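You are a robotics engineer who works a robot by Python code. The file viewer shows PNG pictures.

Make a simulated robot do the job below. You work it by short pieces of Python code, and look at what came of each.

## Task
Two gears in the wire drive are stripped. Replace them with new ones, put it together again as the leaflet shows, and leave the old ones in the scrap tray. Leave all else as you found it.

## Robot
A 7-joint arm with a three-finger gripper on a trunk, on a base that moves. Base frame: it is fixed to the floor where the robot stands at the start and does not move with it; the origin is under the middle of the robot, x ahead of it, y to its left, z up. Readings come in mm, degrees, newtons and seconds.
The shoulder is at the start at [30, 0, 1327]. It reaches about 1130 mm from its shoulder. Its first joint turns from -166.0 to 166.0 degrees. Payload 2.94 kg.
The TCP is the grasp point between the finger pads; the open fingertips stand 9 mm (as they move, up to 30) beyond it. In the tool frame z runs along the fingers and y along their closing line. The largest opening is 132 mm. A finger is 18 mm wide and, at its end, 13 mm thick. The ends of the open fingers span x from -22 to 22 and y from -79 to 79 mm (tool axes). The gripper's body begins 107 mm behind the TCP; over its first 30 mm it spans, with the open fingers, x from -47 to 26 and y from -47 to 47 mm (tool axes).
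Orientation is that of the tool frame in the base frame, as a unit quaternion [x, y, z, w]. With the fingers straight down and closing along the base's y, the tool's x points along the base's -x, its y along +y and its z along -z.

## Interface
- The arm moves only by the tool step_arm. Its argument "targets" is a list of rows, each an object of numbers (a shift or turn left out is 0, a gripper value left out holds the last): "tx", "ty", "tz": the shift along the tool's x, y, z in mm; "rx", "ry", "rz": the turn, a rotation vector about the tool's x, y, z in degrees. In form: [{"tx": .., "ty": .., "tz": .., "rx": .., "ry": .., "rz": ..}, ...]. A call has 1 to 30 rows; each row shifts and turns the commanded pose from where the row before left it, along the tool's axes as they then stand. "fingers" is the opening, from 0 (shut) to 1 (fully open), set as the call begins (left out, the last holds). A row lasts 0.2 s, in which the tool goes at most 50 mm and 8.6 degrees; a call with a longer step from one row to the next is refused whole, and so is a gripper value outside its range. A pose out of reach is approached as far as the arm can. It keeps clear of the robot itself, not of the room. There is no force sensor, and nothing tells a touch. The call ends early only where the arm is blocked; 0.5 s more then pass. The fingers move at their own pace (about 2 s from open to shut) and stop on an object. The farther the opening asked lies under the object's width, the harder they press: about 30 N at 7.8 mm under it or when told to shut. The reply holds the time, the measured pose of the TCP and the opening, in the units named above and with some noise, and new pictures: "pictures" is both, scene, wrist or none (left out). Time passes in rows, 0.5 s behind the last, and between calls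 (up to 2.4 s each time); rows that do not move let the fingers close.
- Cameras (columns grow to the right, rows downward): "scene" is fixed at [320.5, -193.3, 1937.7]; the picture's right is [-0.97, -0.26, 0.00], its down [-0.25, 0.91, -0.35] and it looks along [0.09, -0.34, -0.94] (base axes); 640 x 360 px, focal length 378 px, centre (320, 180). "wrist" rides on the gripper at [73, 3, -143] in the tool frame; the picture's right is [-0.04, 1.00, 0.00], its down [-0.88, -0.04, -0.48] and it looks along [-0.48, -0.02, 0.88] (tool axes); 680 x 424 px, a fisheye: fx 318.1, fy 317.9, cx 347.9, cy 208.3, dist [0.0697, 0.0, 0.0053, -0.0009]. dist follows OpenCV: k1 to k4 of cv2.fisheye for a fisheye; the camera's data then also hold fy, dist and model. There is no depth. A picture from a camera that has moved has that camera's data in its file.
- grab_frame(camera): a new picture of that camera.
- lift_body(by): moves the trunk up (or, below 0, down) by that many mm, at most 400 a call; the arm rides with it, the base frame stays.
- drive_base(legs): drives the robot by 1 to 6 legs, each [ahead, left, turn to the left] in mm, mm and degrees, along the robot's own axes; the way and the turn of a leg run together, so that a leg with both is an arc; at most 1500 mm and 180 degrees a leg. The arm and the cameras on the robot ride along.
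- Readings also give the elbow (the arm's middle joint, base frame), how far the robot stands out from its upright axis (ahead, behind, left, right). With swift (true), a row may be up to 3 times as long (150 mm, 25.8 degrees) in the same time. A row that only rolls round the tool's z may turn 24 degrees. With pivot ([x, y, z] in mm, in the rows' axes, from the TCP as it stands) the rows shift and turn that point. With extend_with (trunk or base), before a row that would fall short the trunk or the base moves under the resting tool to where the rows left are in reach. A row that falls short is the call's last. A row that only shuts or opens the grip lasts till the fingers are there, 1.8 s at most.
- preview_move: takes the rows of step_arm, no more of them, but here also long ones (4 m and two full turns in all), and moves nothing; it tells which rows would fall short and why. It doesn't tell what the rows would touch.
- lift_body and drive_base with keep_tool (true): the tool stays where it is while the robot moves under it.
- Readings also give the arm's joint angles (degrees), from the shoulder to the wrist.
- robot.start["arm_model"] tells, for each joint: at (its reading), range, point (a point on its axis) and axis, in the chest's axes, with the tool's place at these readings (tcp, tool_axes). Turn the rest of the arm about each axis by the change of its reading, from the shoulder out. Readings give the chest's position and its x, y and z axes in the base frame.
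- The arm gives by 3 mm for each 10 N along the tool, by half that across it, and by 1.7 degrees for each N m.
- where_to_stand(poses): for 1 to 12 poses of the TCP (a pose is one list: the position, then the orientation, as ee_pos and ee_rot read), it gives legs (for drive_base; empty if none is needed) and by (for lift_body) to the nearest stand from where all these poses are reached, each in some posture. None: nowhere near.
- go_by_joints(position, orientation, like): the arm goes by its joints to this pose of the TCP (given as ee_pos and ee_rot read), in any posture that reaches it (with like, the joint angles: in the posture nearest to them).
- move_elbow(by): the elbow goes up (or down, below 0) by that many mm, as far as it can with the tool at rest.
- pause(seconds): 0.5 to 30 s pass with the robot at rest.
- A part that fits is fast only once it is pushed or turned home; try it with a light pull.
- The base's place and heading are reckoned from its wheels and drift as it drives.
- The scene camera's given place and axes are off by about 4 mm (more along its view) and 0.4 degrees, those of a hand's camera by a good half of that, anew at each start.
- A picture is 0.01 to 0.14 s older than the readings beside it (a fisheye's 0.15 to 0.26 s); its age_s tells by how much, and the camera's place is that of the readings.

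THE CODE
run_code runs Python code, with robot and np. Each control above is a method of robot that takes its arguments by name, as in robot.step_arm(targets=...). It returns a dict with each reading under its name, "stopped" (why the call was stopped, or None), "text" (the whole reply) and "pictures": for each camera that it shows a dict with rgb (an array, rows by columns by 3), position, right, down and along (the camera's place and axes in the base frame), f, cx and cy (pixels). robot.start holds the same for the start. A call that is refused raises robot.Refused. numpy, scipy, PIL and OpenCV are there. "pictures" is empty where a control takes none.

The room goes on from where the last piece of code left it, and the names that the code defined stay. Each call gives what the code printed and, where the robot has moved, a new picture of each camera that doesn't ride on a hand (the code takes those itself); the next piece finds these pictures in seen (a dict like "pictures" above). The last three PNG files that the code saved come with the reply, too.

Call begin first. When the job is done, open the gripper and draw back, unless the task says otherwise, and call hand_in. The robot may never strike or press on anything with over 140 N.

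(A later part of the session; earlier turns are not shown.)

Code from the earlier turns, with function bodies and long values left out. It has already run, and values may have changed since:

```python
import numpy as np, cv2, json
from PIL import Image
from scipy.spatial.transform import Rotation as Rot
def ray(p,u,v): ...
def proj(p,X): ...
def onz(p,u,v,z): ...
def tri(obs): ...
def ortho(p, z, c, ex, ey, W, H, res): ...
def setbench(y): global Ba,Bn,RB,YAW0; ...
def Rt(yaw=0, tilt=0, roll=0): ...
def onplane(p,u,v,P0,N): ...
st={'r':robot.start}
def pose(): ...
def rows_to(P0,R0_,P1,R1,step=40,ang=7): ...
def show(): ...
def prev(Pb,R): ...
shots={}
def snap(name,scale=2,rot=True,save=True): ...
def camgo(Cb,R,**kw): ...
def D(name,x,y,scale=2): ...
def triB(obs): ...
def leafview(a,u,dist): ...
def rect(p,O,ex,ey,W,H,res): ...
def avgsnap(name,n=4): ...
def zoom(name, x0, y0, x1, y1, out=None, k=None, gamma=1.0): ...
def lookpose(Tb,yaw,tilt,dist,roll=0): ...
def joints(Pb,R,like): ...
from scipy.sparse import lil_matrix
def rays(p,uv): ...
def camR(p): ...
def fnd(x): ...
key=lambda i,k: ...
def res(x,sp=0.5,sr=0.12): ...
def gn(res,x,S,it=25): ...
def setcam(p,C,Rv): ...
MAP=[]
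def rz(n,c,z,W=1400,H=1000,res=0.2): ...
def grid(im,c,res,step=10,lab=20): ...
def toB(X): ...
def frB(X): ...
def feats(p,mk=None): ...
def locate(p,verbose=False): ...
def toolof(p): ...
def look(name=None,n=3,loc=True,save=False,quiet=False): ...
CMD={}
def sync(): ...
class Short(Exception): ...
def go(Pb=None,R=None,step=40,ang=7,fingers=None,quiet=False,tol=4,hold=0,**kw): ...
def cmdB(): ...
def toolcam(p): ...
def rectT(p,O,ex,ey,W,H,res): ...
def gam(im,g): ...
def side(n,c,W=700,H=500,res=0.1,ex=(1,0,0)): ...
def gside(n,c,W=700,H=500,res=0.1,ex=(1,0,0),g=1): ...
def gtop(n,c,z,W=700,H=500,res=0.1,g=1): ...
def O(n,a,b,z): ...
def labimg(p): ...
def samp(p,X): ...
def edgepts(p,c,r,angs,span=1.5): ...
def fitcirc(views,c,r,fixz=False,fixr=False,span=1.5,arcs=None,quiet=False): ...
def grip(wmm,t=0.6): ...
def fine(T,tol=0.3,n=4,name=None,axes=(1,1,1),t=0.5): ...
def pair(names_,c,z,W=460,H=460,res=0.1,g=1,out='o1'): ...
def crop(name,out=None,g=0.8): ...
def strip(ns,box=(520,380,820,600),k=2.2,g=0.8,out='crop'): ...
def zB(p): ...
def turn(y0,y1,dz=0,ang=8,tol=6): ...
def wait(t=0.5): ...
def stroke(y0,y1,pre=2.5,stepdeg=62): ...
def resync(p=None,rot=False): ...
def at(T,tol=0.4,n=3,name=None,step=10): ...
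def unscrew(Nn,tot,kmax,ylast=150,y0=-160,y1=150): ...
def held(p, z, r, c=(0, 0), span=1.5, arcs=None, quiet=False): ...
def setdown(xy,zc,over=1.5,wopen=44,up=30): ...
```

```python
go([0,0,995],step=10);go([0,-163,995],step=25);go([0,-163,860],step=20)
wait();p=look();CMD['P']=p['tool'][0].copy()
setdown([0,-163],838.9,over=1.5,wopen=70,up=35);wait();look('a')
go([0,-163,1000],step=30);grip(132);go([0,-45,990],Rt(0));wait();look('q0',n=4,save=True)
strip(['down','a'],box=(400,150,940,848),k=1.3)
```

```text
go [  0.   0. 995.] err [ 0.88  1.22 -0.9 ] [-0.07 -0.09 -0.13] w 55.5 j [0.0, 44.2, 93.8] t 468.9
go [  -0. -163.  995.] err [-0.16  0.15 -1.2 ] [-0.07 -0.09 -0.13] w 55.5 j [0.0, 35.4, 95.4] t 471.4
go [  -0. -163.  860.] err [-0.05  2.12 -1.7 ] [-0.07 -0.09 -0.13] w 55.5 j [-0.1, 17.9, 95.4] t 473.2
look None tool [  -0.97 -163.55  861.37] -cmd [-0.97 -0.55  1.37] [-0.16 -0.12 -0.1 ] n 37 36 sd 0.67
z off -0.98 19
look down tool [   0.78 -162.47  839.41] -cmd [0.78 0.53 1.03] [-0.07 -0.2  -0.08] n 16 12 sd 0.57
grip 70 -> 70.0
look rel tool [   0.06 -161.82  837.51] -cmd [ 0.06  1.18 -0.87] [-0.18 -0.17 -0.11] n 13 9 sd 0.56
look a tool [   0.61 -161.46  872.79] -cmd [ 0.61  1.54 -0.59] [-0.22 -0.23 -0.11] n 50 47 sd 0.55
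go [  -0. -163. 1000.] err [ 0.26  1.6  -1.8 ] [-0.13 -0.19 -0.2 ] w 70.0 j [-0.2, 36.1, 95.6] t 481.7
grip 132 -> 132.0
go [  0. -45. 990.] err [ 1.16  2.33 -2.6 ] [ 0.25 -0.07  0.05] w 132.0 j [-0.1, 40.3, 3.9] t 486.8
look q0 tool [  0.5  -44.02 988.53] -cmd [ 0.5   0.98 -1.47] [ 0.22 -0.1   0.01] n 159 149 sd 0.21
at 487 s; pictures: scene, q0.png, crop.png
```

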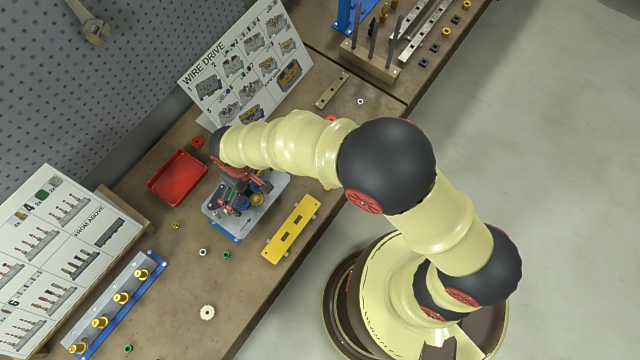

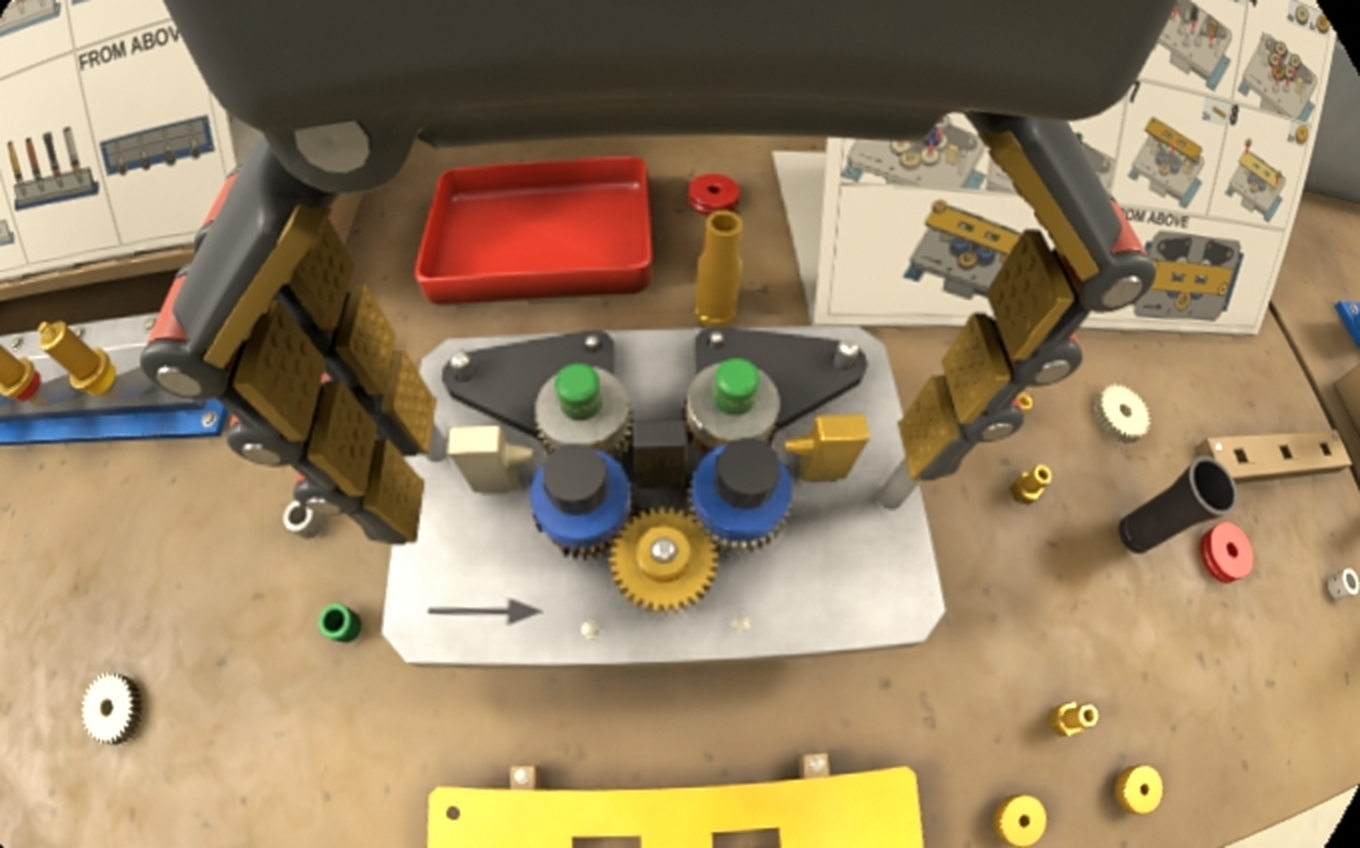

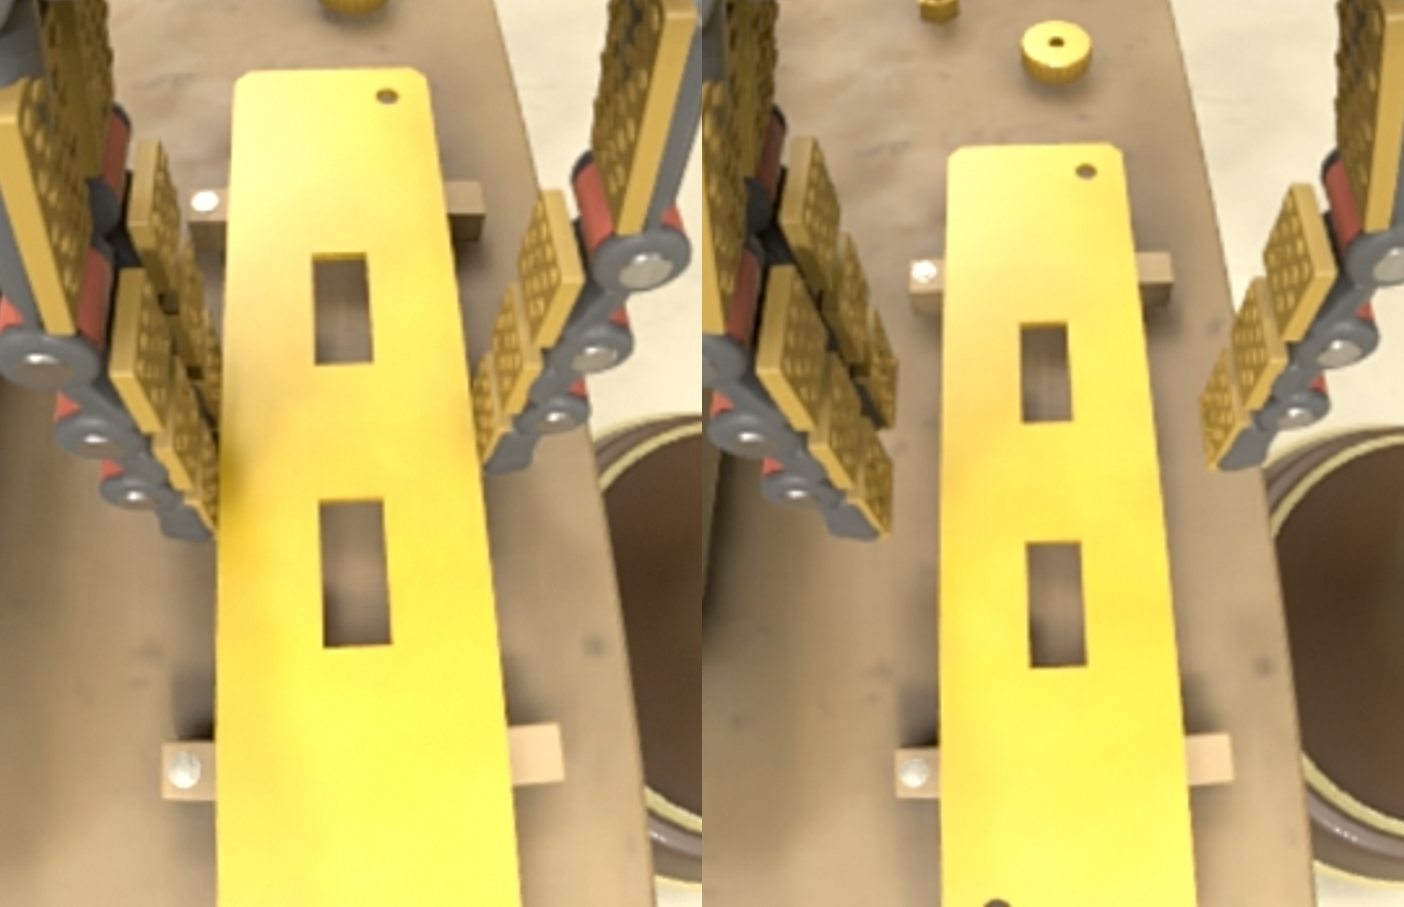

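```python
views=[('q1',[0,0,970],0,-28),('q2',[20,-10,968],50,0),('q3',[30,0,970],90,0),('q4',[25,25,968],135,10),('q5',[0,40,965],165,20),('q6',[0,0,970],90,-28),
('q7',[-20,-10,968],-50,0),('q8',[-30,0,970],-90,0),('q9',[-25,25,968],-135,10),('q10',[0,40,965],-160,20),('q11',[0,0,970],-90,-28),('q12',[0,-45,965],0,15)]
yl=0
for n,T,y,t in views:
    if abs(y-yl)>120: go(cmdB()+[0,0,5],Rt((y+yl)/2),quiet=True)
    go(T,Rt(y,t));yl=y;wait(0.6);look(n,n=4)
def cropB(n,c,half=95,k=3.6,g=0.65):
    u,v=proj(shots[n],frB(c));x,y=679-u,423-v
    im=Image.fromarray(gam(shots[n]['rgb'],g)).rotate(180)
    x0=float(np.clip(x-half,0,680-2*half));y0=float(np.clip(y-half*.75,0,424-1.5*half))
    return np.array(im.resize((int(2*half*k),int(1.5*half*k)),Image.BICUBIC,box=(x0,y0,x0+2*half,y0+1.5*half)))
def mosaic(ims,out,cols=2):
    ims=list(ims)
    while len(ims)%cols: ims.append(np.zeros_like(ims[0]))
    Image.fromarray(np.vstack([np.hstack(ims[i:i+cols]) for i in range(0,len(ims),cols)])).save(out+'.png')
mosaic([cropB(n,[0,0,900],110,3.2) for n in ('q4','q5','q9','q10')],'o1')
mosaic([cropB(n,[0,0,900],110,3.2) for n in ('q2','q3','q7','q8')],'o2')
Image.fromarray(grid(gam(rz('q1',(0,0),908,1500,1100,0.15),0.8),(0,0),0.15)).save('o3.png')
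```

```text
go [  0.   0. 970.] err [ 1.5   3.81 -4.7 ] [ 0.11 -0.08 -0.45] w 132.0 j [1.5, 76.4, 2.5] t 489.1
OFF [ 1.5   3.81 -4.7 ] [ 0.11 -0.08 -0.45] clock: 489.1
ee_pos: [619.3, -474.9, 965.3]
ee_rot: [0.18, 0.954, 0.044, -0.237]
width: 132.0
joint angles: [17.8, 34.2, 22.8, 74.3, 1.5, 76.4, 2.5]
elbow: [409.3, -415.7, 1449.2]
joints allow a turn about the tool's z of: [170.0, -170.0]
trunk travel left (down, up): [-241.0, 299.0]
robot x, y, heading: [56.7, -308.3, -0.2]
stands out: [740.0, 270.0, 270.0, 270.0]
chest position: [66.0, -311.6, 1176.5]
chest axes: [[1.0, -0.0036, -0.0057], [0.0036, 1.0, 0.0007], [0.0057, -0.0007, 1.0]]
Traceback (most recent call last):
  File "code48", line 7, in <module>
    go(T,Rt(y,t));yl=y;wait(0.6);look(n,n=4)
    ~~^^^^^^^^^^^
  File "code22", line 71, in go
    print('OFF',e,er,r['text']);raise Short()
                                ^^^^^^^^^^^^^
Short
at 489 s; pictures: scene
```

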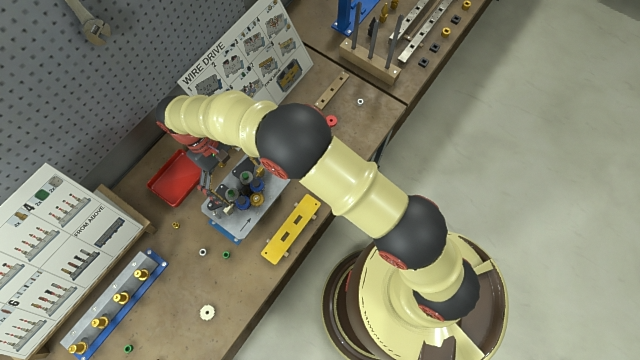

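```python
resync()
views=[('q1',[0,0,972],0,-28),('q2',[20,-10,970],50,0),('q3',[30,0,972],90,0),('q4',[25,25,970],135,10),('q5',[0,40,970],165,20),('q6',[0,0,972],90,-28),
('q7',[-20,-10,970],-50,0),('q8',[-30,0,972],-90,0),('q9',[-25,25,970],-135,10),('q10',[0,40,970],-160,20),('q11',[0,0,972],-90,-28),('q12',[0,-45,968],0,15)]
yl=0
for n,T,y,t in views:
    if abs(y-yl)>120: go(cmdB()+[0,0,5],Rt((y+yl)/2),quiet=True)
    go(T,Rt(y,t),quiet=True);yl=y;wait(0.6);resync(look(n,n=4))
def cropB(n,c,half=95,k=3.6,g=0.65):
    u,v=proj(shots[n],frB(c));x,y=679-u,423-v
    im=Image.fromarray(gam(shots[n]['rgb'],g)).rotate(180)
    x0=float(np.clip(x-half,0,680-2*half));y0=float(np.clip(y-half*.75,0,424-1.5*half))
    return np.array(im.resize((int(2*half*k),int(1.5*half*k)),Image.BICUBIC,box=(x0,y0,x0+2*half,y0+1.5*half)))
def mosaic(ims,out,cols=2):
    ims=list(ims)
    while len(ims)%cols: ims.append(np.zeros_like(ims[0]))
    Image.fromarray(np.vstack([np.hstack(ims[i:i+cols]) for i in range(0,len(ims),cols)])).save(out+'.png')
mosaic([cropB(n,[0,0,900],110,3.2) for n in ('q4','q5','q9','q10')],'o1')
mosaic([cropB(n,[0,0,900],110,3.2) for n in ('q2','q3','q7','q8')],'o2')
Image.fromarray(grid(gam(rz('q1',(0,0),908,1500,1100,0.15),0.8),(0,0),0.15)).save('o3.png')
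```

```text
look None tool [  0.88   2.7  967.78] -cmd [ 0.88  2.7  -2.22] [ 0.14 -0.08 -0.33] n 100 88 sd 0.24
look q1 tool [  0.23  -2.2  973.14] -cmd [ 0.23 -2.2   1.14] [ 0.15 -0.06 -0.33] n 110 103 sd 0.24
look q2 tool [ 20.23 -10.2  970.1 ] -cmd [ 0.23 -0.2   0.1 ] [-0.13 -0.19 -0.2 ] n 131 118 sd 0.42
look q3 tool [ 29.66  -0.03 972.49] -cmd [-0.34 -0.03  0.49] [-0.12 -0.26 -0.19] n 45 38 sd 0.45
look q4 tool [ 25.83  25.91 969.24] -cmd [ 0.83  0.91 -0.76] [ 0.02  0.06 -0.04] n 39 28 sd 0.53
look q5 tool [ -0.17  39.6  970.25] -cmd [-0.17 -0.4   0.25] [ 0.03 -0.36 -0.02] n 21 17 sd 0.70
look q6 tool [ -1.14   0.42 971.18] -cmd [-1.14  0.42 -0.82] [-0.11 -0.16 -0.32] n 92 81 sd 0.42
look q7 tool [-20.35 -10.62 970.29] -cmd [-0.35 -0.62  0.29] [ 0.01 -0.25 -0.19] n 35 25 sd 0.59
look q8 tool [-29.46  -0.02 971.66] -cmd [ 0.54 -0.02 -0.34] [ 0.2   0.1  -0.18] n 70 63 sd 0.44
look q9 tool [-24.44  25.41 970.13] -cmd [0.56 0.41 0.13] [-0.13 -0.04 -0.17] n 86 69 sd 0.43
look q10 tool [ -0.47  39.76 970.06] -cmd [-0.47 -0.24  0.06] [ 0.06 -0.   -0.23] n 40 27 sd 0.52
look q11 tool [  0.59   0.68 972.62] -cmd [0.59 0.68 0.62] [ 0.21  0.1  -0.31] n 39 35 sd 0.42
look q12 tool [ -1.87 -46.2  967.2 ] -cmd [-1.87 -1.2  -0.8 ] [ 0.18 -0.05  0.01] n 152 132 sd 0.23
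at 526 s; pictures: scene, o1.png, o2.png, o3.png
```

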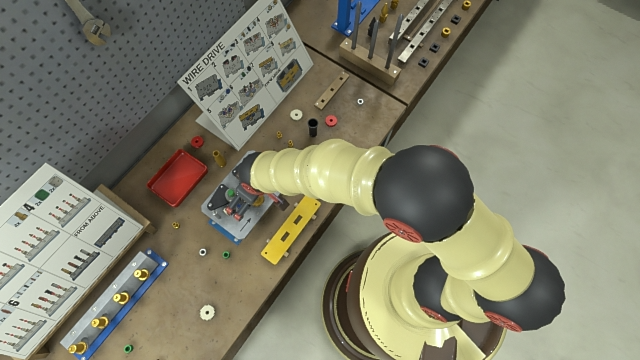

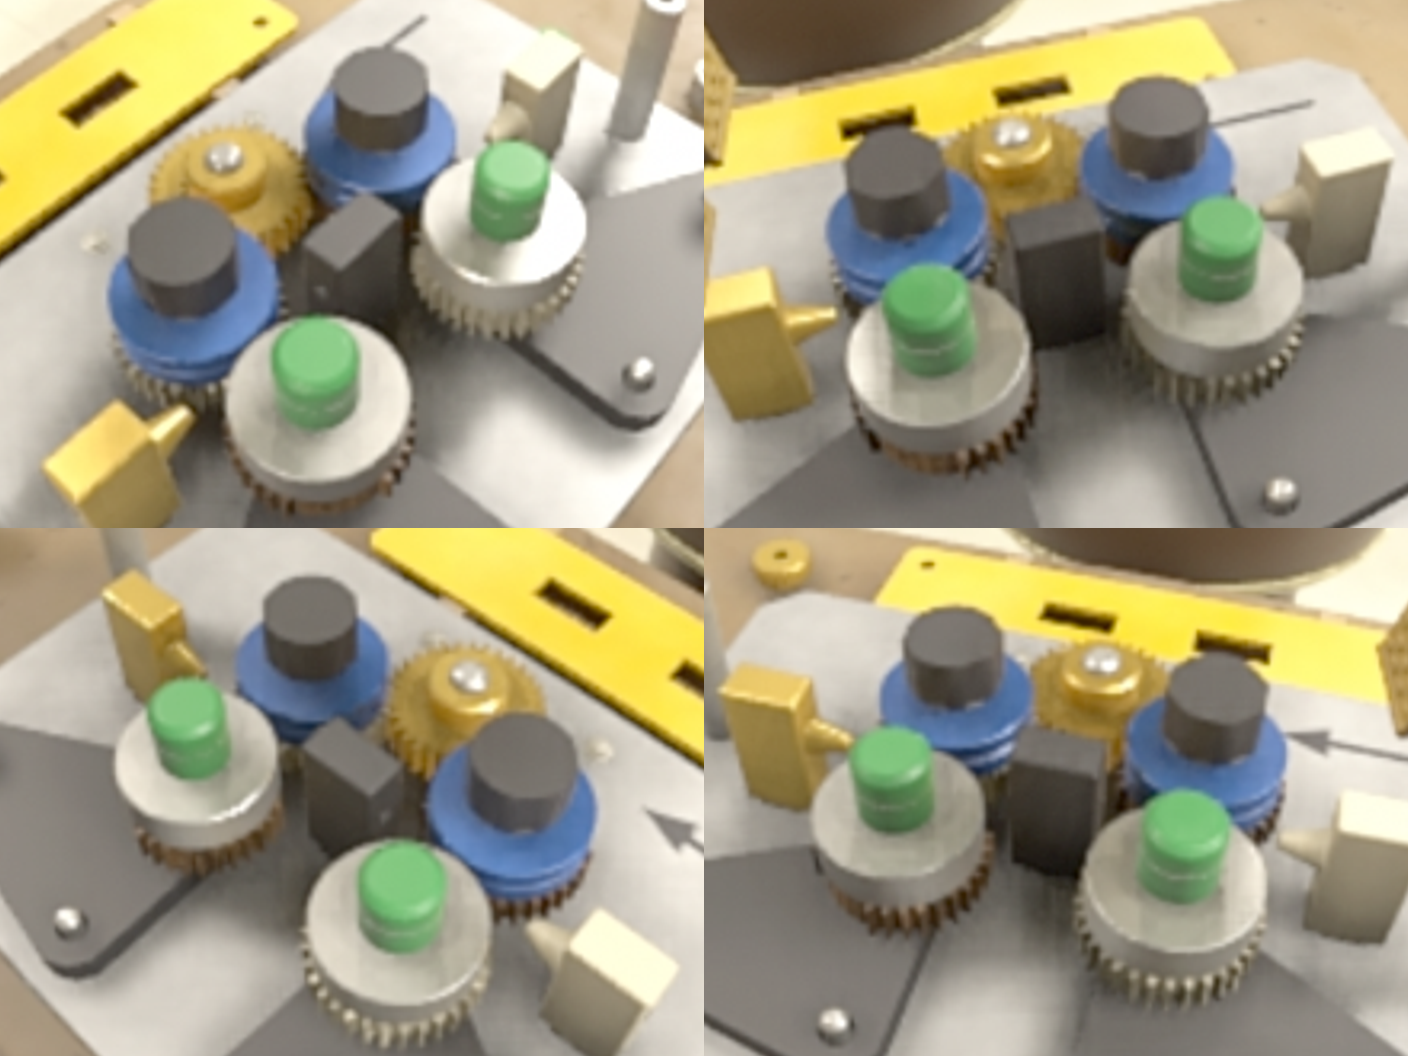

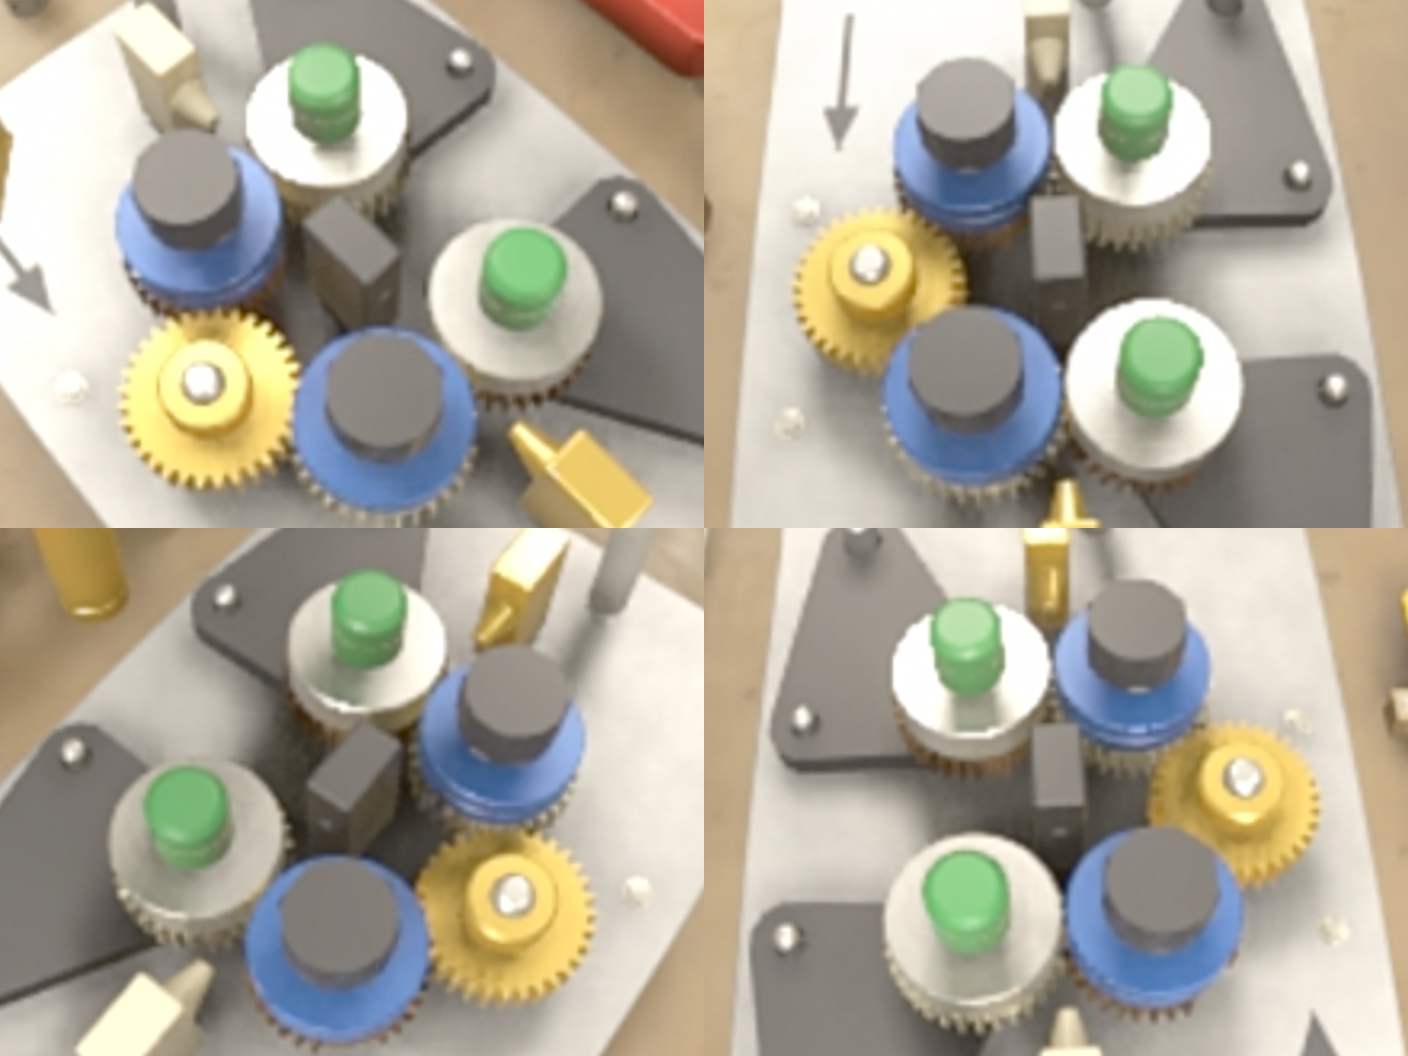

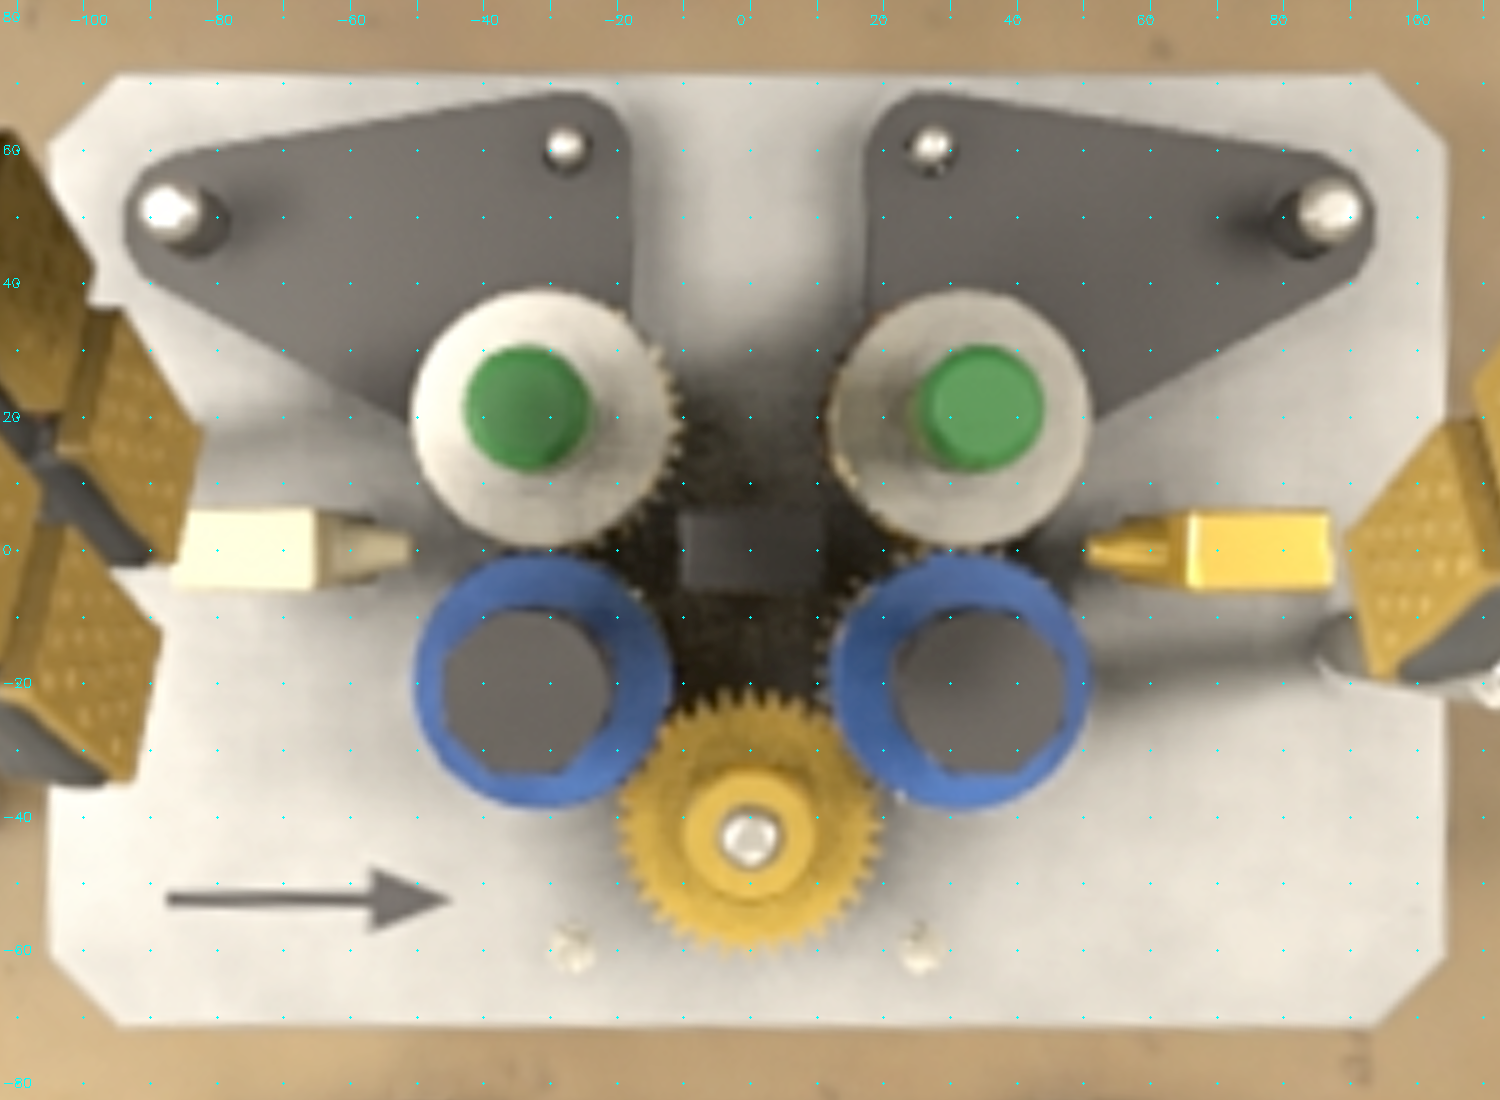

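```python
print(st['r']['joint angles'])
def extend(newn,fixed,excl=None,minlen=3):
    global MAP
    allv=newn+fixed;N=len(allv)
    FF=[]
    for n in allv:
        p=shots[n]
        if 'feat' not in p:p['feat']=feats(p)
        FF.append(p['feat'])
    RY=[rays(shots[n],FF[i][0])@camR(shots[n]).T for i,n in enumerate(allv)]
    par={}
    def fnd(x):
        while par.setdefault(x,x)!=x:x=par[x]
        return x
    key=lambda i,k:(i,round(float(FF[i][0][k][0]),1),round(float(FF[i][0][k][1]),1))
    for i in range(len(newn)):
        for j in range(i+1,N):
            dd=np.sqrt(np.maximum(2-2*FF[i][1]@FF[j][1].T,0));o=np.argsort(dd,1)[:,:2];ar=np.arange(len(dd))
            ok=(dd[ar,o[:,0]]<0.8*dd[ar,o[:,1]])&(dd.argmin(0)[o[:,0]]==ar)
            Ca,Cb=shots[allv[i]]['position'],shots[allv[j]]['position']
            for ia in np.where(ok)[0]:
                ib=o[ia,0];da,db=RY[i][ia],RY[j][ib]
                t=np.linalg.lstsq(np.stack([da,-db],1),Cb-Ca,rcond=None)[0];Xa=Ca+t[0]*da;Xb=Cb+t[1]*db
                if t.min()>120 and t.max()<650 and np.linalg.norm(Xa-Xb)<2.5 and 780<Xa[2]<1080: par[fnd(key(i,ia))]=fnd(key(j,ib))
    tr={}
    for x in list(par): tr.setdefault(fnd(x),[]).append(x)
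    tracks=[t for t in tr.values() if len(t)>=minlen and len({x[0] for x in t})==len(t)]
    oi=[];oj=[];ouv=[];X0=[]
    for j,t in enumerate(tracks):
        X0.append(tri([(shots[allv[i]],u,v) for i,u,v in t])[0])
        for i,u,v in t: oi.append(i);oj.append(j);ouv.append((u,v))
    oi=np.array(oi);oj=np.array(oj);orr=rays(shots['c0'],np.array(ouv));M=len(tracks);K=len(oi)
    Cs=np.array([shots[n]['position'] for n in allv]);Rs=np.array([camR(shots[n]) for n in allv])
    sp=np.array([0.5]*len(newn)+[0.02]*len(fixed))[:,None];sr=sp*0.2
    def res(x):
        v=x[:6*N].reshape(N,6);X=x[6*N:].reshape(M,3)
        Rv=Rs@Rot.from_rotvec(v[:,:3],degrees=True).as_matrix();C=Cs+v[:,3:]
        d=np.einsum('kij,ki->kj',Rv[oi],X[oj]-C[oi]);d/=np.linalg.norm(d,axis=1,keepdims=True)
        e=(d-orr)*318/0.35;n=np.linalg.norm(e,axis=1,keepdims=True);e=e*np.sqrt(np.log1p(n**2/2)*2)/np.maximum(n,1e-9)
        return np.concatenate([e.ravel(),np.hstack([v[:,:3]/sr,v[:,3:]/sp]).ravel()])
    S=lil_matrix((3*K+6*N,6*N+3*M),dtype=int)
    for k in range(K): S[3*k:3*k+3,6*oi[k]:6+6*oi[k]]=1;S[3*k:3*k+3,6*N+3*oj[k]:3+6*N+3*oj[k]]=1
    for i in range(6*N): S[3*K+i,i]=1
    x,rr=gn(res,np.concatenate([np.zeros(6*N),np.ravel(X0)]),S,15)
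    V=x[:6*N].reshape(N,6);XW=x[6*N:].reshape(M,3);err=np.linalg.norm(rr[:3*K].reshape(K,3),axis=1)
    print('tracks',M,'med px',np.median(err)*.35);print(V[:len(newn)])
    for i,n in enumerate(newn):
        setcam(shots[n],Cs[i]+V[i,3:],Rs[i]@Rot.from_rotvec(V[i,:3],degrees=True).as_matrix());shots[n]['tool']=toolof(shots[n])
    lut={}
    for i in range(N):
        for k in range(len(FF[i][0])): lut.setdefault(key(i,k),[]).append(FF[i][1][k])
    XM=np.array([m[0] for m in MAP]);add=0
    for j,t in enumerate(tracks):
        if np.max(err[oj==j])>1.8: continue
        dirs=np.array([(XW[j]-shots[allv[i]]['position']) for i,_,_ in t]);dirs/=np.linalg.norm(dirs,axis=1,keepdims=True)
        if (dirs@dirs.T).min()>np.cos(np.radians(10)): continue
        if excl and excl(toB(XW[j])): continue
        de=np.array([d for x_ in t for d in lut[x_]]);dist=np.linalg.norm(XM-XW[j],axis=1);k=dist.argmin()
        if dist[k]<0.8: MAP[k]=(MAP[k][0],np.vstack([MAP[k][1],de]))
        else: MAP.append((XW[j],de));add+=1
    print('added',add,len(MAP))
qn=['q%d'%i for i in range(13)]
extend(qn+['h0','h1','k0','k1','k2'],['c0','c1','c2','c3','c4','c5','e8','e9','e10','e11','d0'],excl=lambda b:(abs(b[0])<125 and abs(b[1])<70 and b[2]>884) or (abs(b[0])<125 and b[1]<-130 and b[2]>810))
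for nm,c in dict(FL=(-32,-20),FR=(32,-20),RL=(-32,20),RR=(32,20)).items():
    print(nm)
    fitcirc(['q1','q6','q11','q3','q8','q0'],[*c,908],20,span=1.5)
    fitcirc(['q1','q6','q11','q3','q8','q0'],[*c,925],12 if c[1]<0 else 8.3,span=2)
```

```text
[15.8, -8.1, 51.4, 99.8, -3.4, 21.6, 7.9]
tracks 968 med px 0.18310459697577372
[[-0.01  0.    0.   -0.09 -0.   -0.04]
 [ 0.   -0.    0.    0.04 -0.01 -0.12]
 [-0.01  0.03 -0.01 -0.07 -0.17  0.09]
 [-0.01  0.02 -0.02  0.14 -0.27 -0.06]
 [ 0.02  0.   -0.01 -0.08  0.12 -0.02]
 [-0.05  0.01 -0.05 -0.11 -0.01 -0.18]
 [ 0.   -0.02 -0.02 -0.13 -0.05 -0.21]
 [ 0.05  0.    0.02  0.01 -0.1   0.24]
 [ 0.01 -0.02  0.01  0.12 -0.04  0.11]
 [ 0.03  0.03 -0.01 -0.25  0.14 -0.02]
 [-0.01  0.03  0.02 -0.03  0.2   0.05]
 [ 0.02  0.06 -0.01 -0.38  0.02 -0.19]
 [-0.02  0.    0.   -0.05 -0.04 -0.17]
 [ 0.   -0.    0.    0.05  0.01 -0.01]
 [-0.02  0.03  0.04  0.02  0.15 -0.33]
 [ 0.05 -0.02 -0.    0.09 -0.14  0.32]
 [-0.05  0.02  0.02 -0.03  0.38 -0.11]
 [-0.01  0.04 -0.01 -0.15  0.23 -0.12]]
added 346 809
FL
circle [-31.43 -19.79 906.4 ] r 19.43 med 0.18 363
circle [-31.67 -19.82 924.97] r 11.47 med 0.11 399
FR
circle [ 31.78 -19.73 906.22] r 19.56 med 0.19 342
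circle [ 32.05 -19.85 925.  ] r 11.52 med 0.17 383
RL
circle [-31.67  19.95 906.3 ] r 19.40 med 0.11 417
circle [-31.6   20.   923.36] r 8.72 med 0.10 383
RR
circle [ 32.01  19.91 906.22] r 19.45 med 0.11 401
circle [ 32.04  19.91 923.54] r 8.81 med 0.16 388
at 526 s; pictures: none, as the robot has not moved
```

```python
pair(['q1','q3','q8','q12','q5','q10'],(0,0),912,g=0.5,out='o1')
ims=[gside('q12',(-31.7,-39.4,900),600,500,0.1,g=0.6),gside('q12',(32,-39.4,900),600,500,0.1,g=0.6),gside('q10',(32,39.4,900),600,500,0.1,g=0.6),gside('q5',(-31.7,39.4,900),600,500,0.1,g=0.6),gside('q12',(-31.7,-31.5,915),600,500,0.1,g=0.6),gside('q10',(32,28.7,915),600,500,0.1,g=0.6)]
mosaic(ims,'o2')
mosaic([gside('q5',(0,6,900),600,600,0.1,g=0.45),gside('q10',(0,6,900),600,600,0.1,g=0.45),gside('q12',(74,-6,895),600,600,0.1,g=0.7),gside('q12',(0,-65.5,890),600,600,0.1,g=0.7)],'o3')
```

```text
at 526 s; pictures: o1.png, o2.png, o3.png
```

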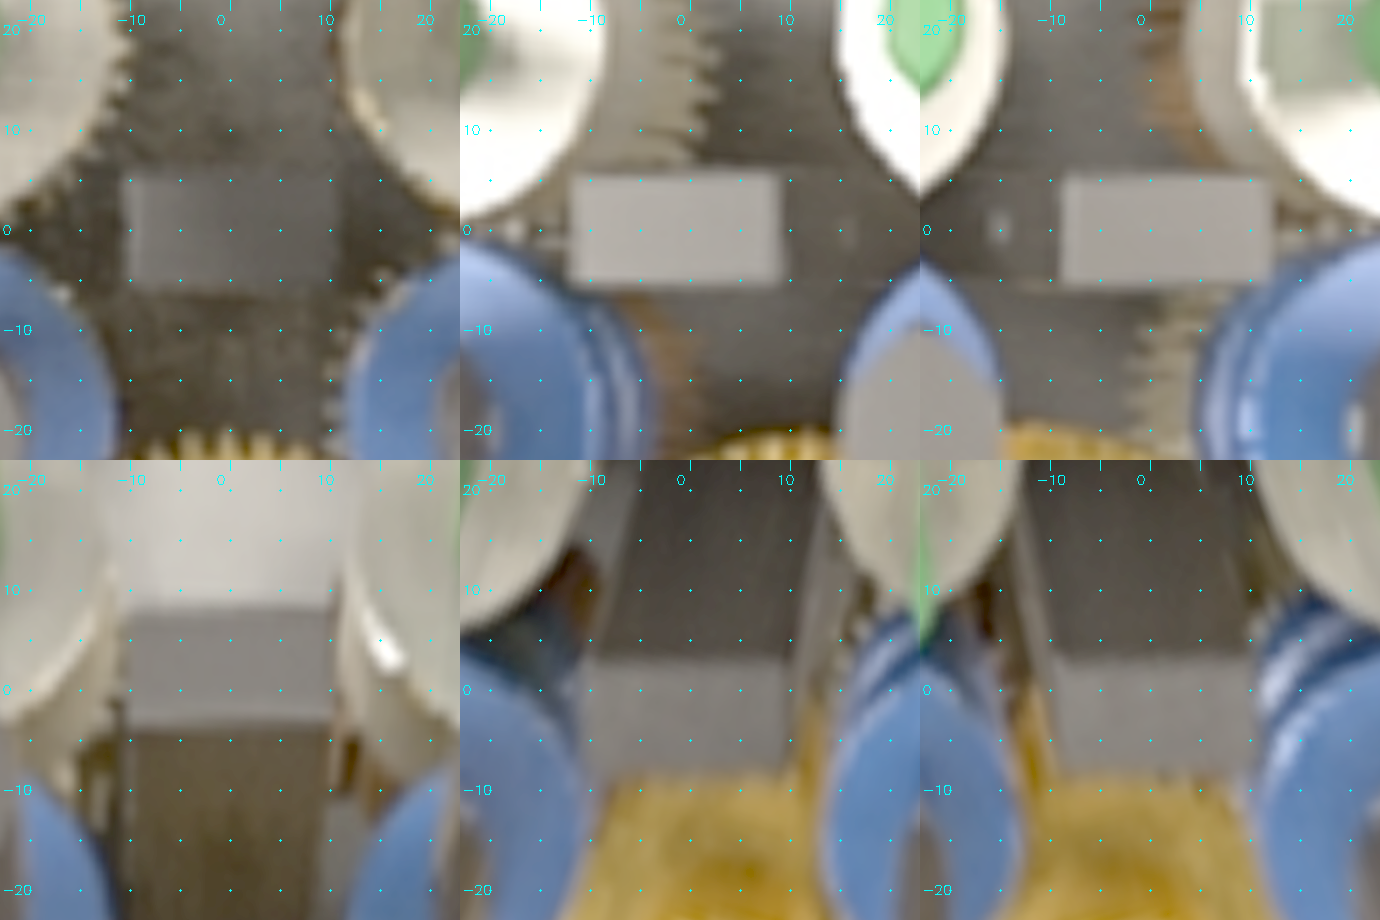

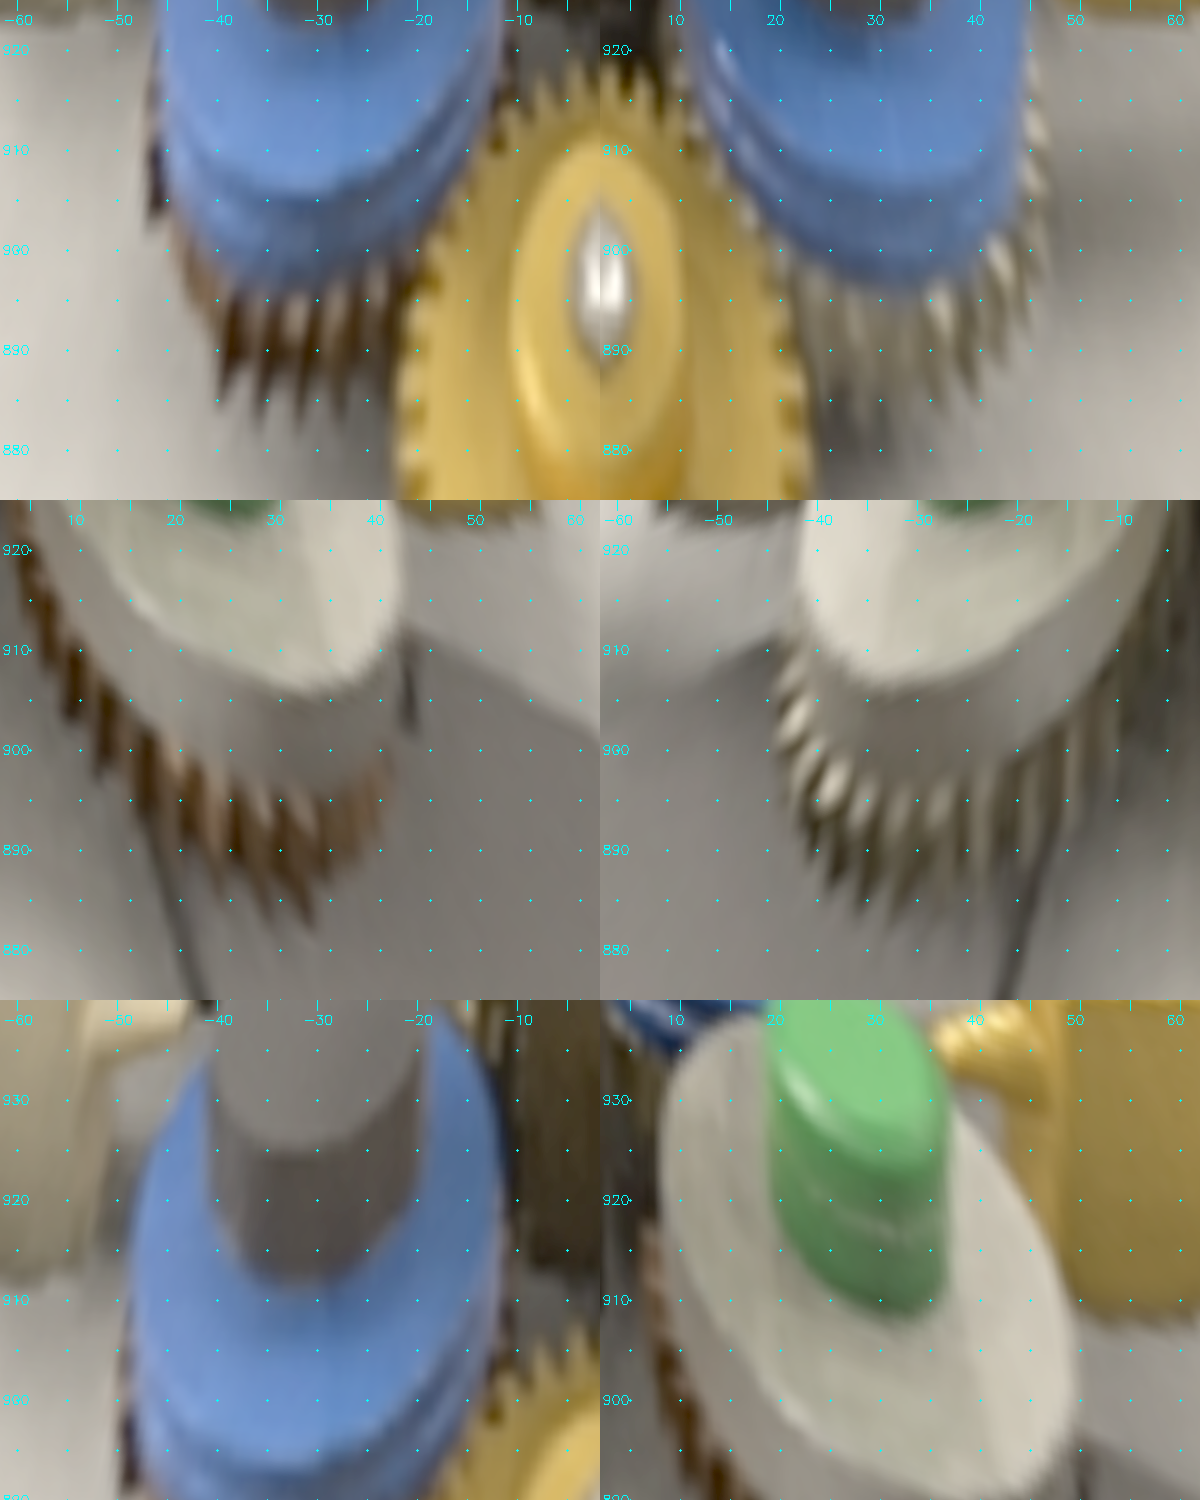

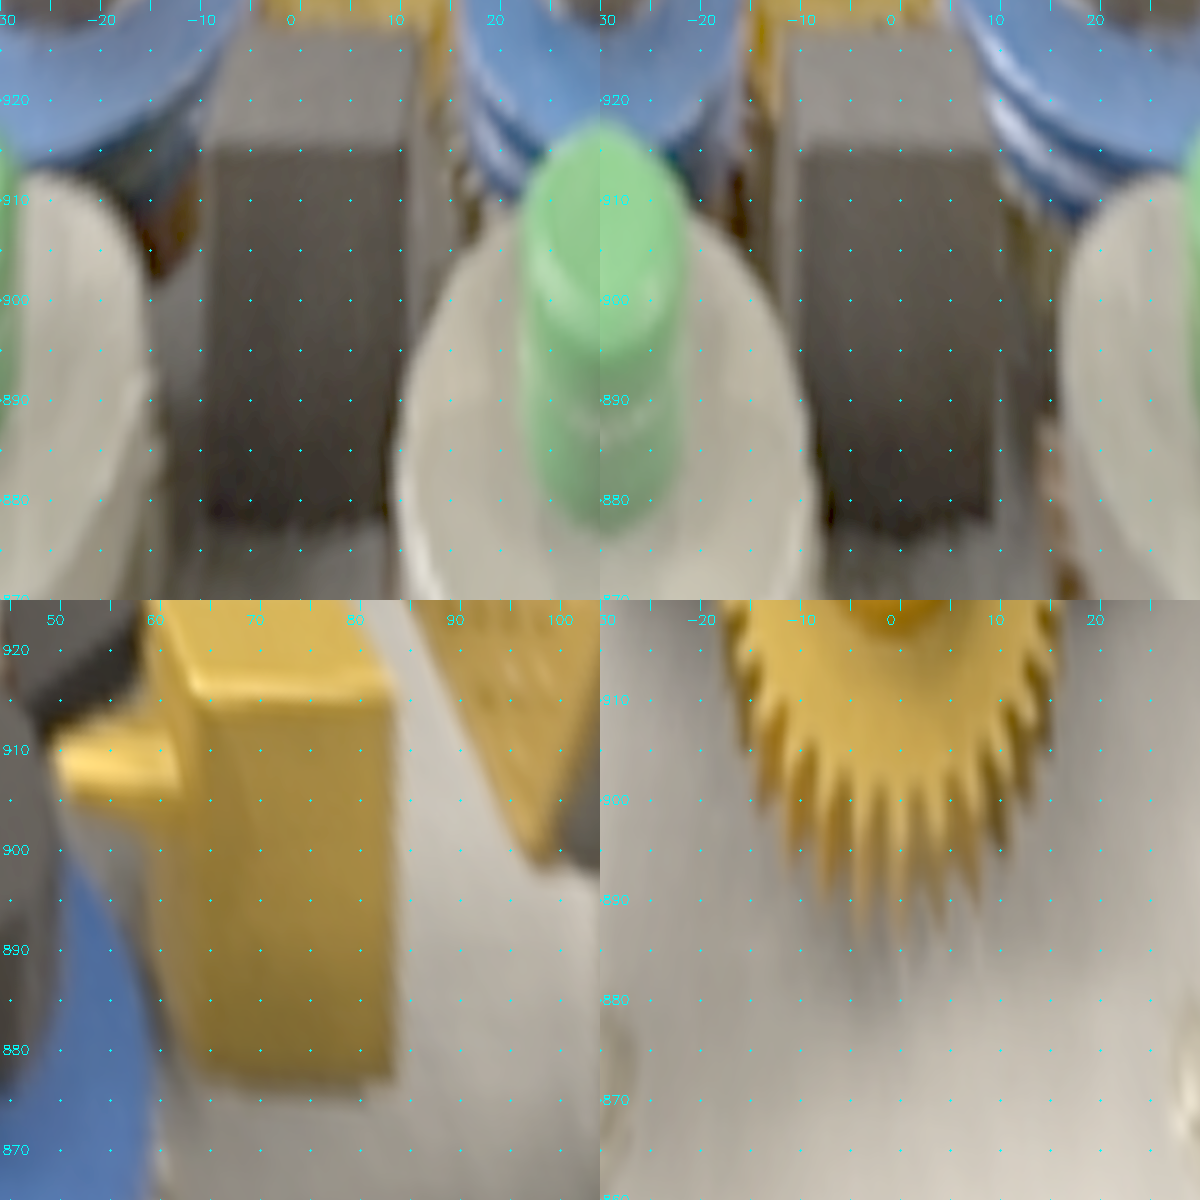

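```python
FL=np.array([-31.65,-19.85]);RRs=np.array([32.0,19.9]);RL=np.array([-31.65,19.95]);FR=np.array([32.0,-19.85])
def posture(T,yaw=0):
    r=joints(T,Rt(yaw),[17,32,-3,112,0,40,3-yaw]);CMD['P']=frB(T);CMD['R']=Rt(yaw);resync(rot=True);go(None,Rt(yaw),quiet=True)
go([0,-30,1060],Rt(0));posture([0,-30,1060])
grip(26);go([*RRs,975],Rt(-45));wait();resync()
at([*RRs,958],n=2);p=at([*RRs,940.5],name='a',tol=0.35,n=4)
def hcrop(n,box=(520,380,820,620),k=2.3,g=0.7):
    im=Image.fromarray(gam(shots[n]['rgb'],g)).rotate(180)
    return np.array(im.resize((int((box[2]-box[0])*k),int((box[3]-box[1])*k)),Image.BICUBIC,box=tuple(b/2 for b in box)))
strip(['a'],box=(440,300,900,700),k=2.6,g=0.7)
```

```text
go [  -0.  -30. 1060.] err [1.9  0.24 0.  ] [-0.09 -0.13 -0.42] w 132.0 j [-0.1, 52.0, 4.3] t 526.8
B [   1.06  -31.47 1060.2 ] w 132.0 j [16.7, 0.0, 40.1, 90.2, -0.1, 49.5, 4.1] t 528.8 stop None
look None tool [  -0.96  -30.57 1061.01] -cmd [-0.96 -0.57  1.01] [-0.07 -0.14  0.08] n 261 225 sd 0.24
grip 26 -> 26.4
go [ 32.   19.9 975. ] err [ 1.45  2.   -1.8 ] [-0.09  0.14 -0.18] w 26.4 j [0.2, 44.2, 45.2] t 534.4
look None tool [ 32.41  19.68 974.87] -cmd [ 0.41 -0.22 -0.13] [-0.09  0.03 -0.02] n 100 87 sd 0.40
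  fine err [ 0.07 -0.36  0.37] n 70 sd 0.38
  fine err [ 0.08  0.92 -0.32] n 59 sd 0.38
  fine err [-0.04 -0.66  0.05] n 55 sd 0.37
  fine err [ 0.01 -0.69 -0.04] n 56 sd 0.39
  fine err [-0.43  0.48 -0.35] n 58 sd 0.40
at 541 s; pictures: scene, crop.png
```

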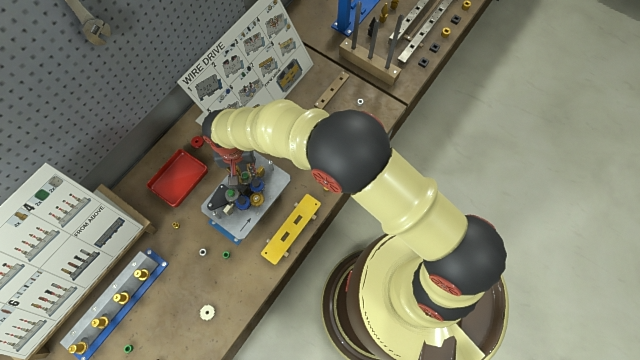

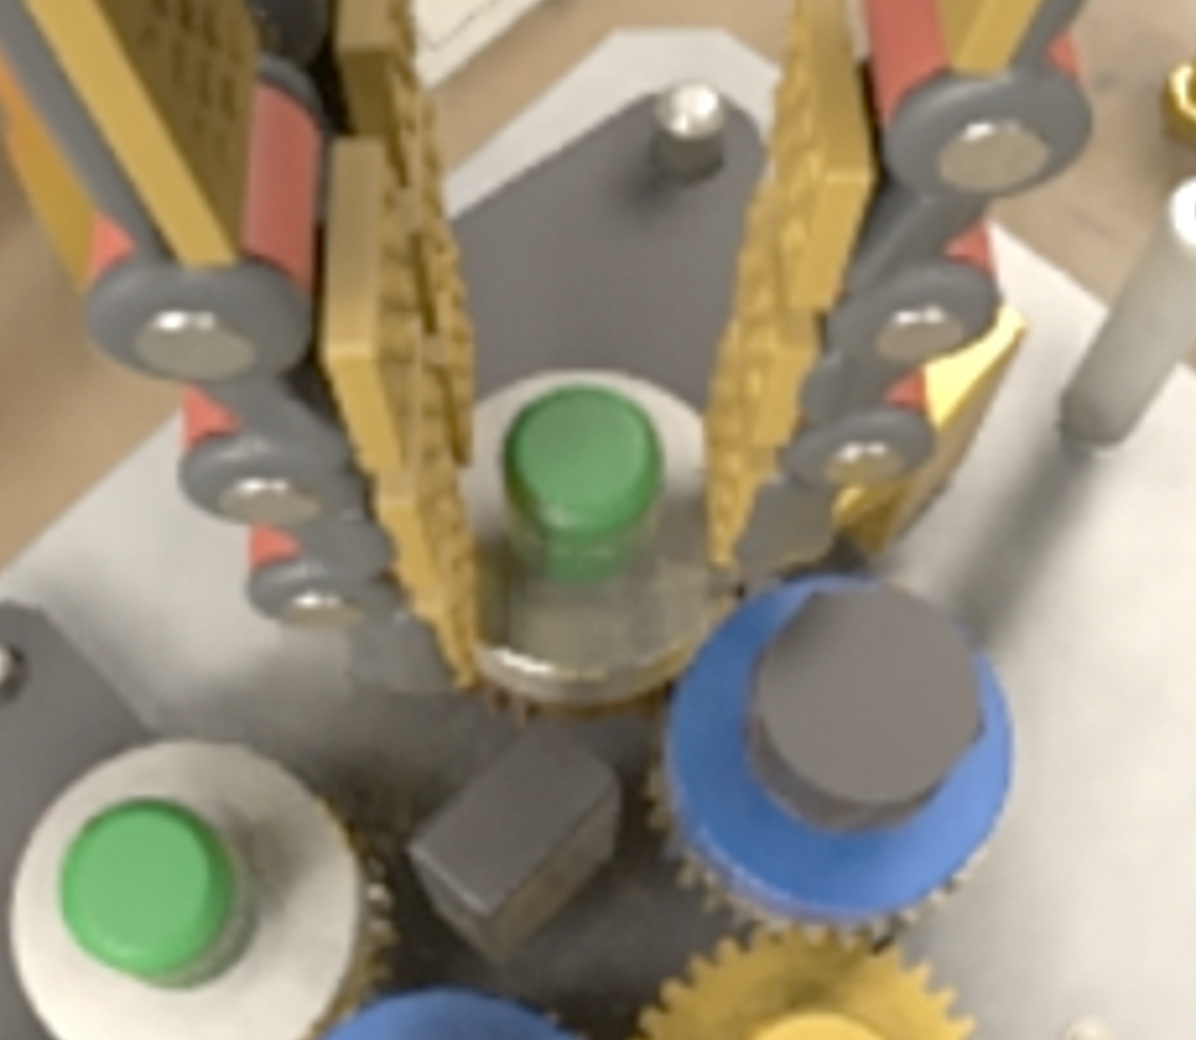

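```python
grip(8);p=look('g0');z0=zB(p);held(p,z0-924.3,8.7)
for i in range(2):
    go(cmdB()+[0,0,2.0],step=1,quiet=True);wait();p=look('g%d'%(i+1));print('rise %.2f'%(zB(p)-z0));held(p,z0-924.3,8.7)
strip(['g0','g2'],box=(480,300,860,680),k=1.8,g=0.7)
```

```text
grip 8 -> 16.7
look g0 tool [ 32.56  19.1  940.07] -cmd [ 0.13 -0.32 -0.78] [-0.17  0.04 -0.02] n 72 62 sd 0.40
held x 0.43 y 0.47 r 8.84
look g1 tool [ 32.08  19.44 942.36] -cmd [-0.35  0.02 -0.49] [-0.23  0.05 -0.05] n 68 56 sd 0.42
rise 2.29
held x 0.40 y 0.48 r 8.81
look g2 tool [ 32.11  19.32 944.15] -cmd [-0.32 -0.09 -0.71] [-0.22  0.05 -0.05] n 74 61 sd 0.41
rise 4.08
held x 0.42 y 0.51 r 8.83
at 545 s; pictures: scene, crop.png
```

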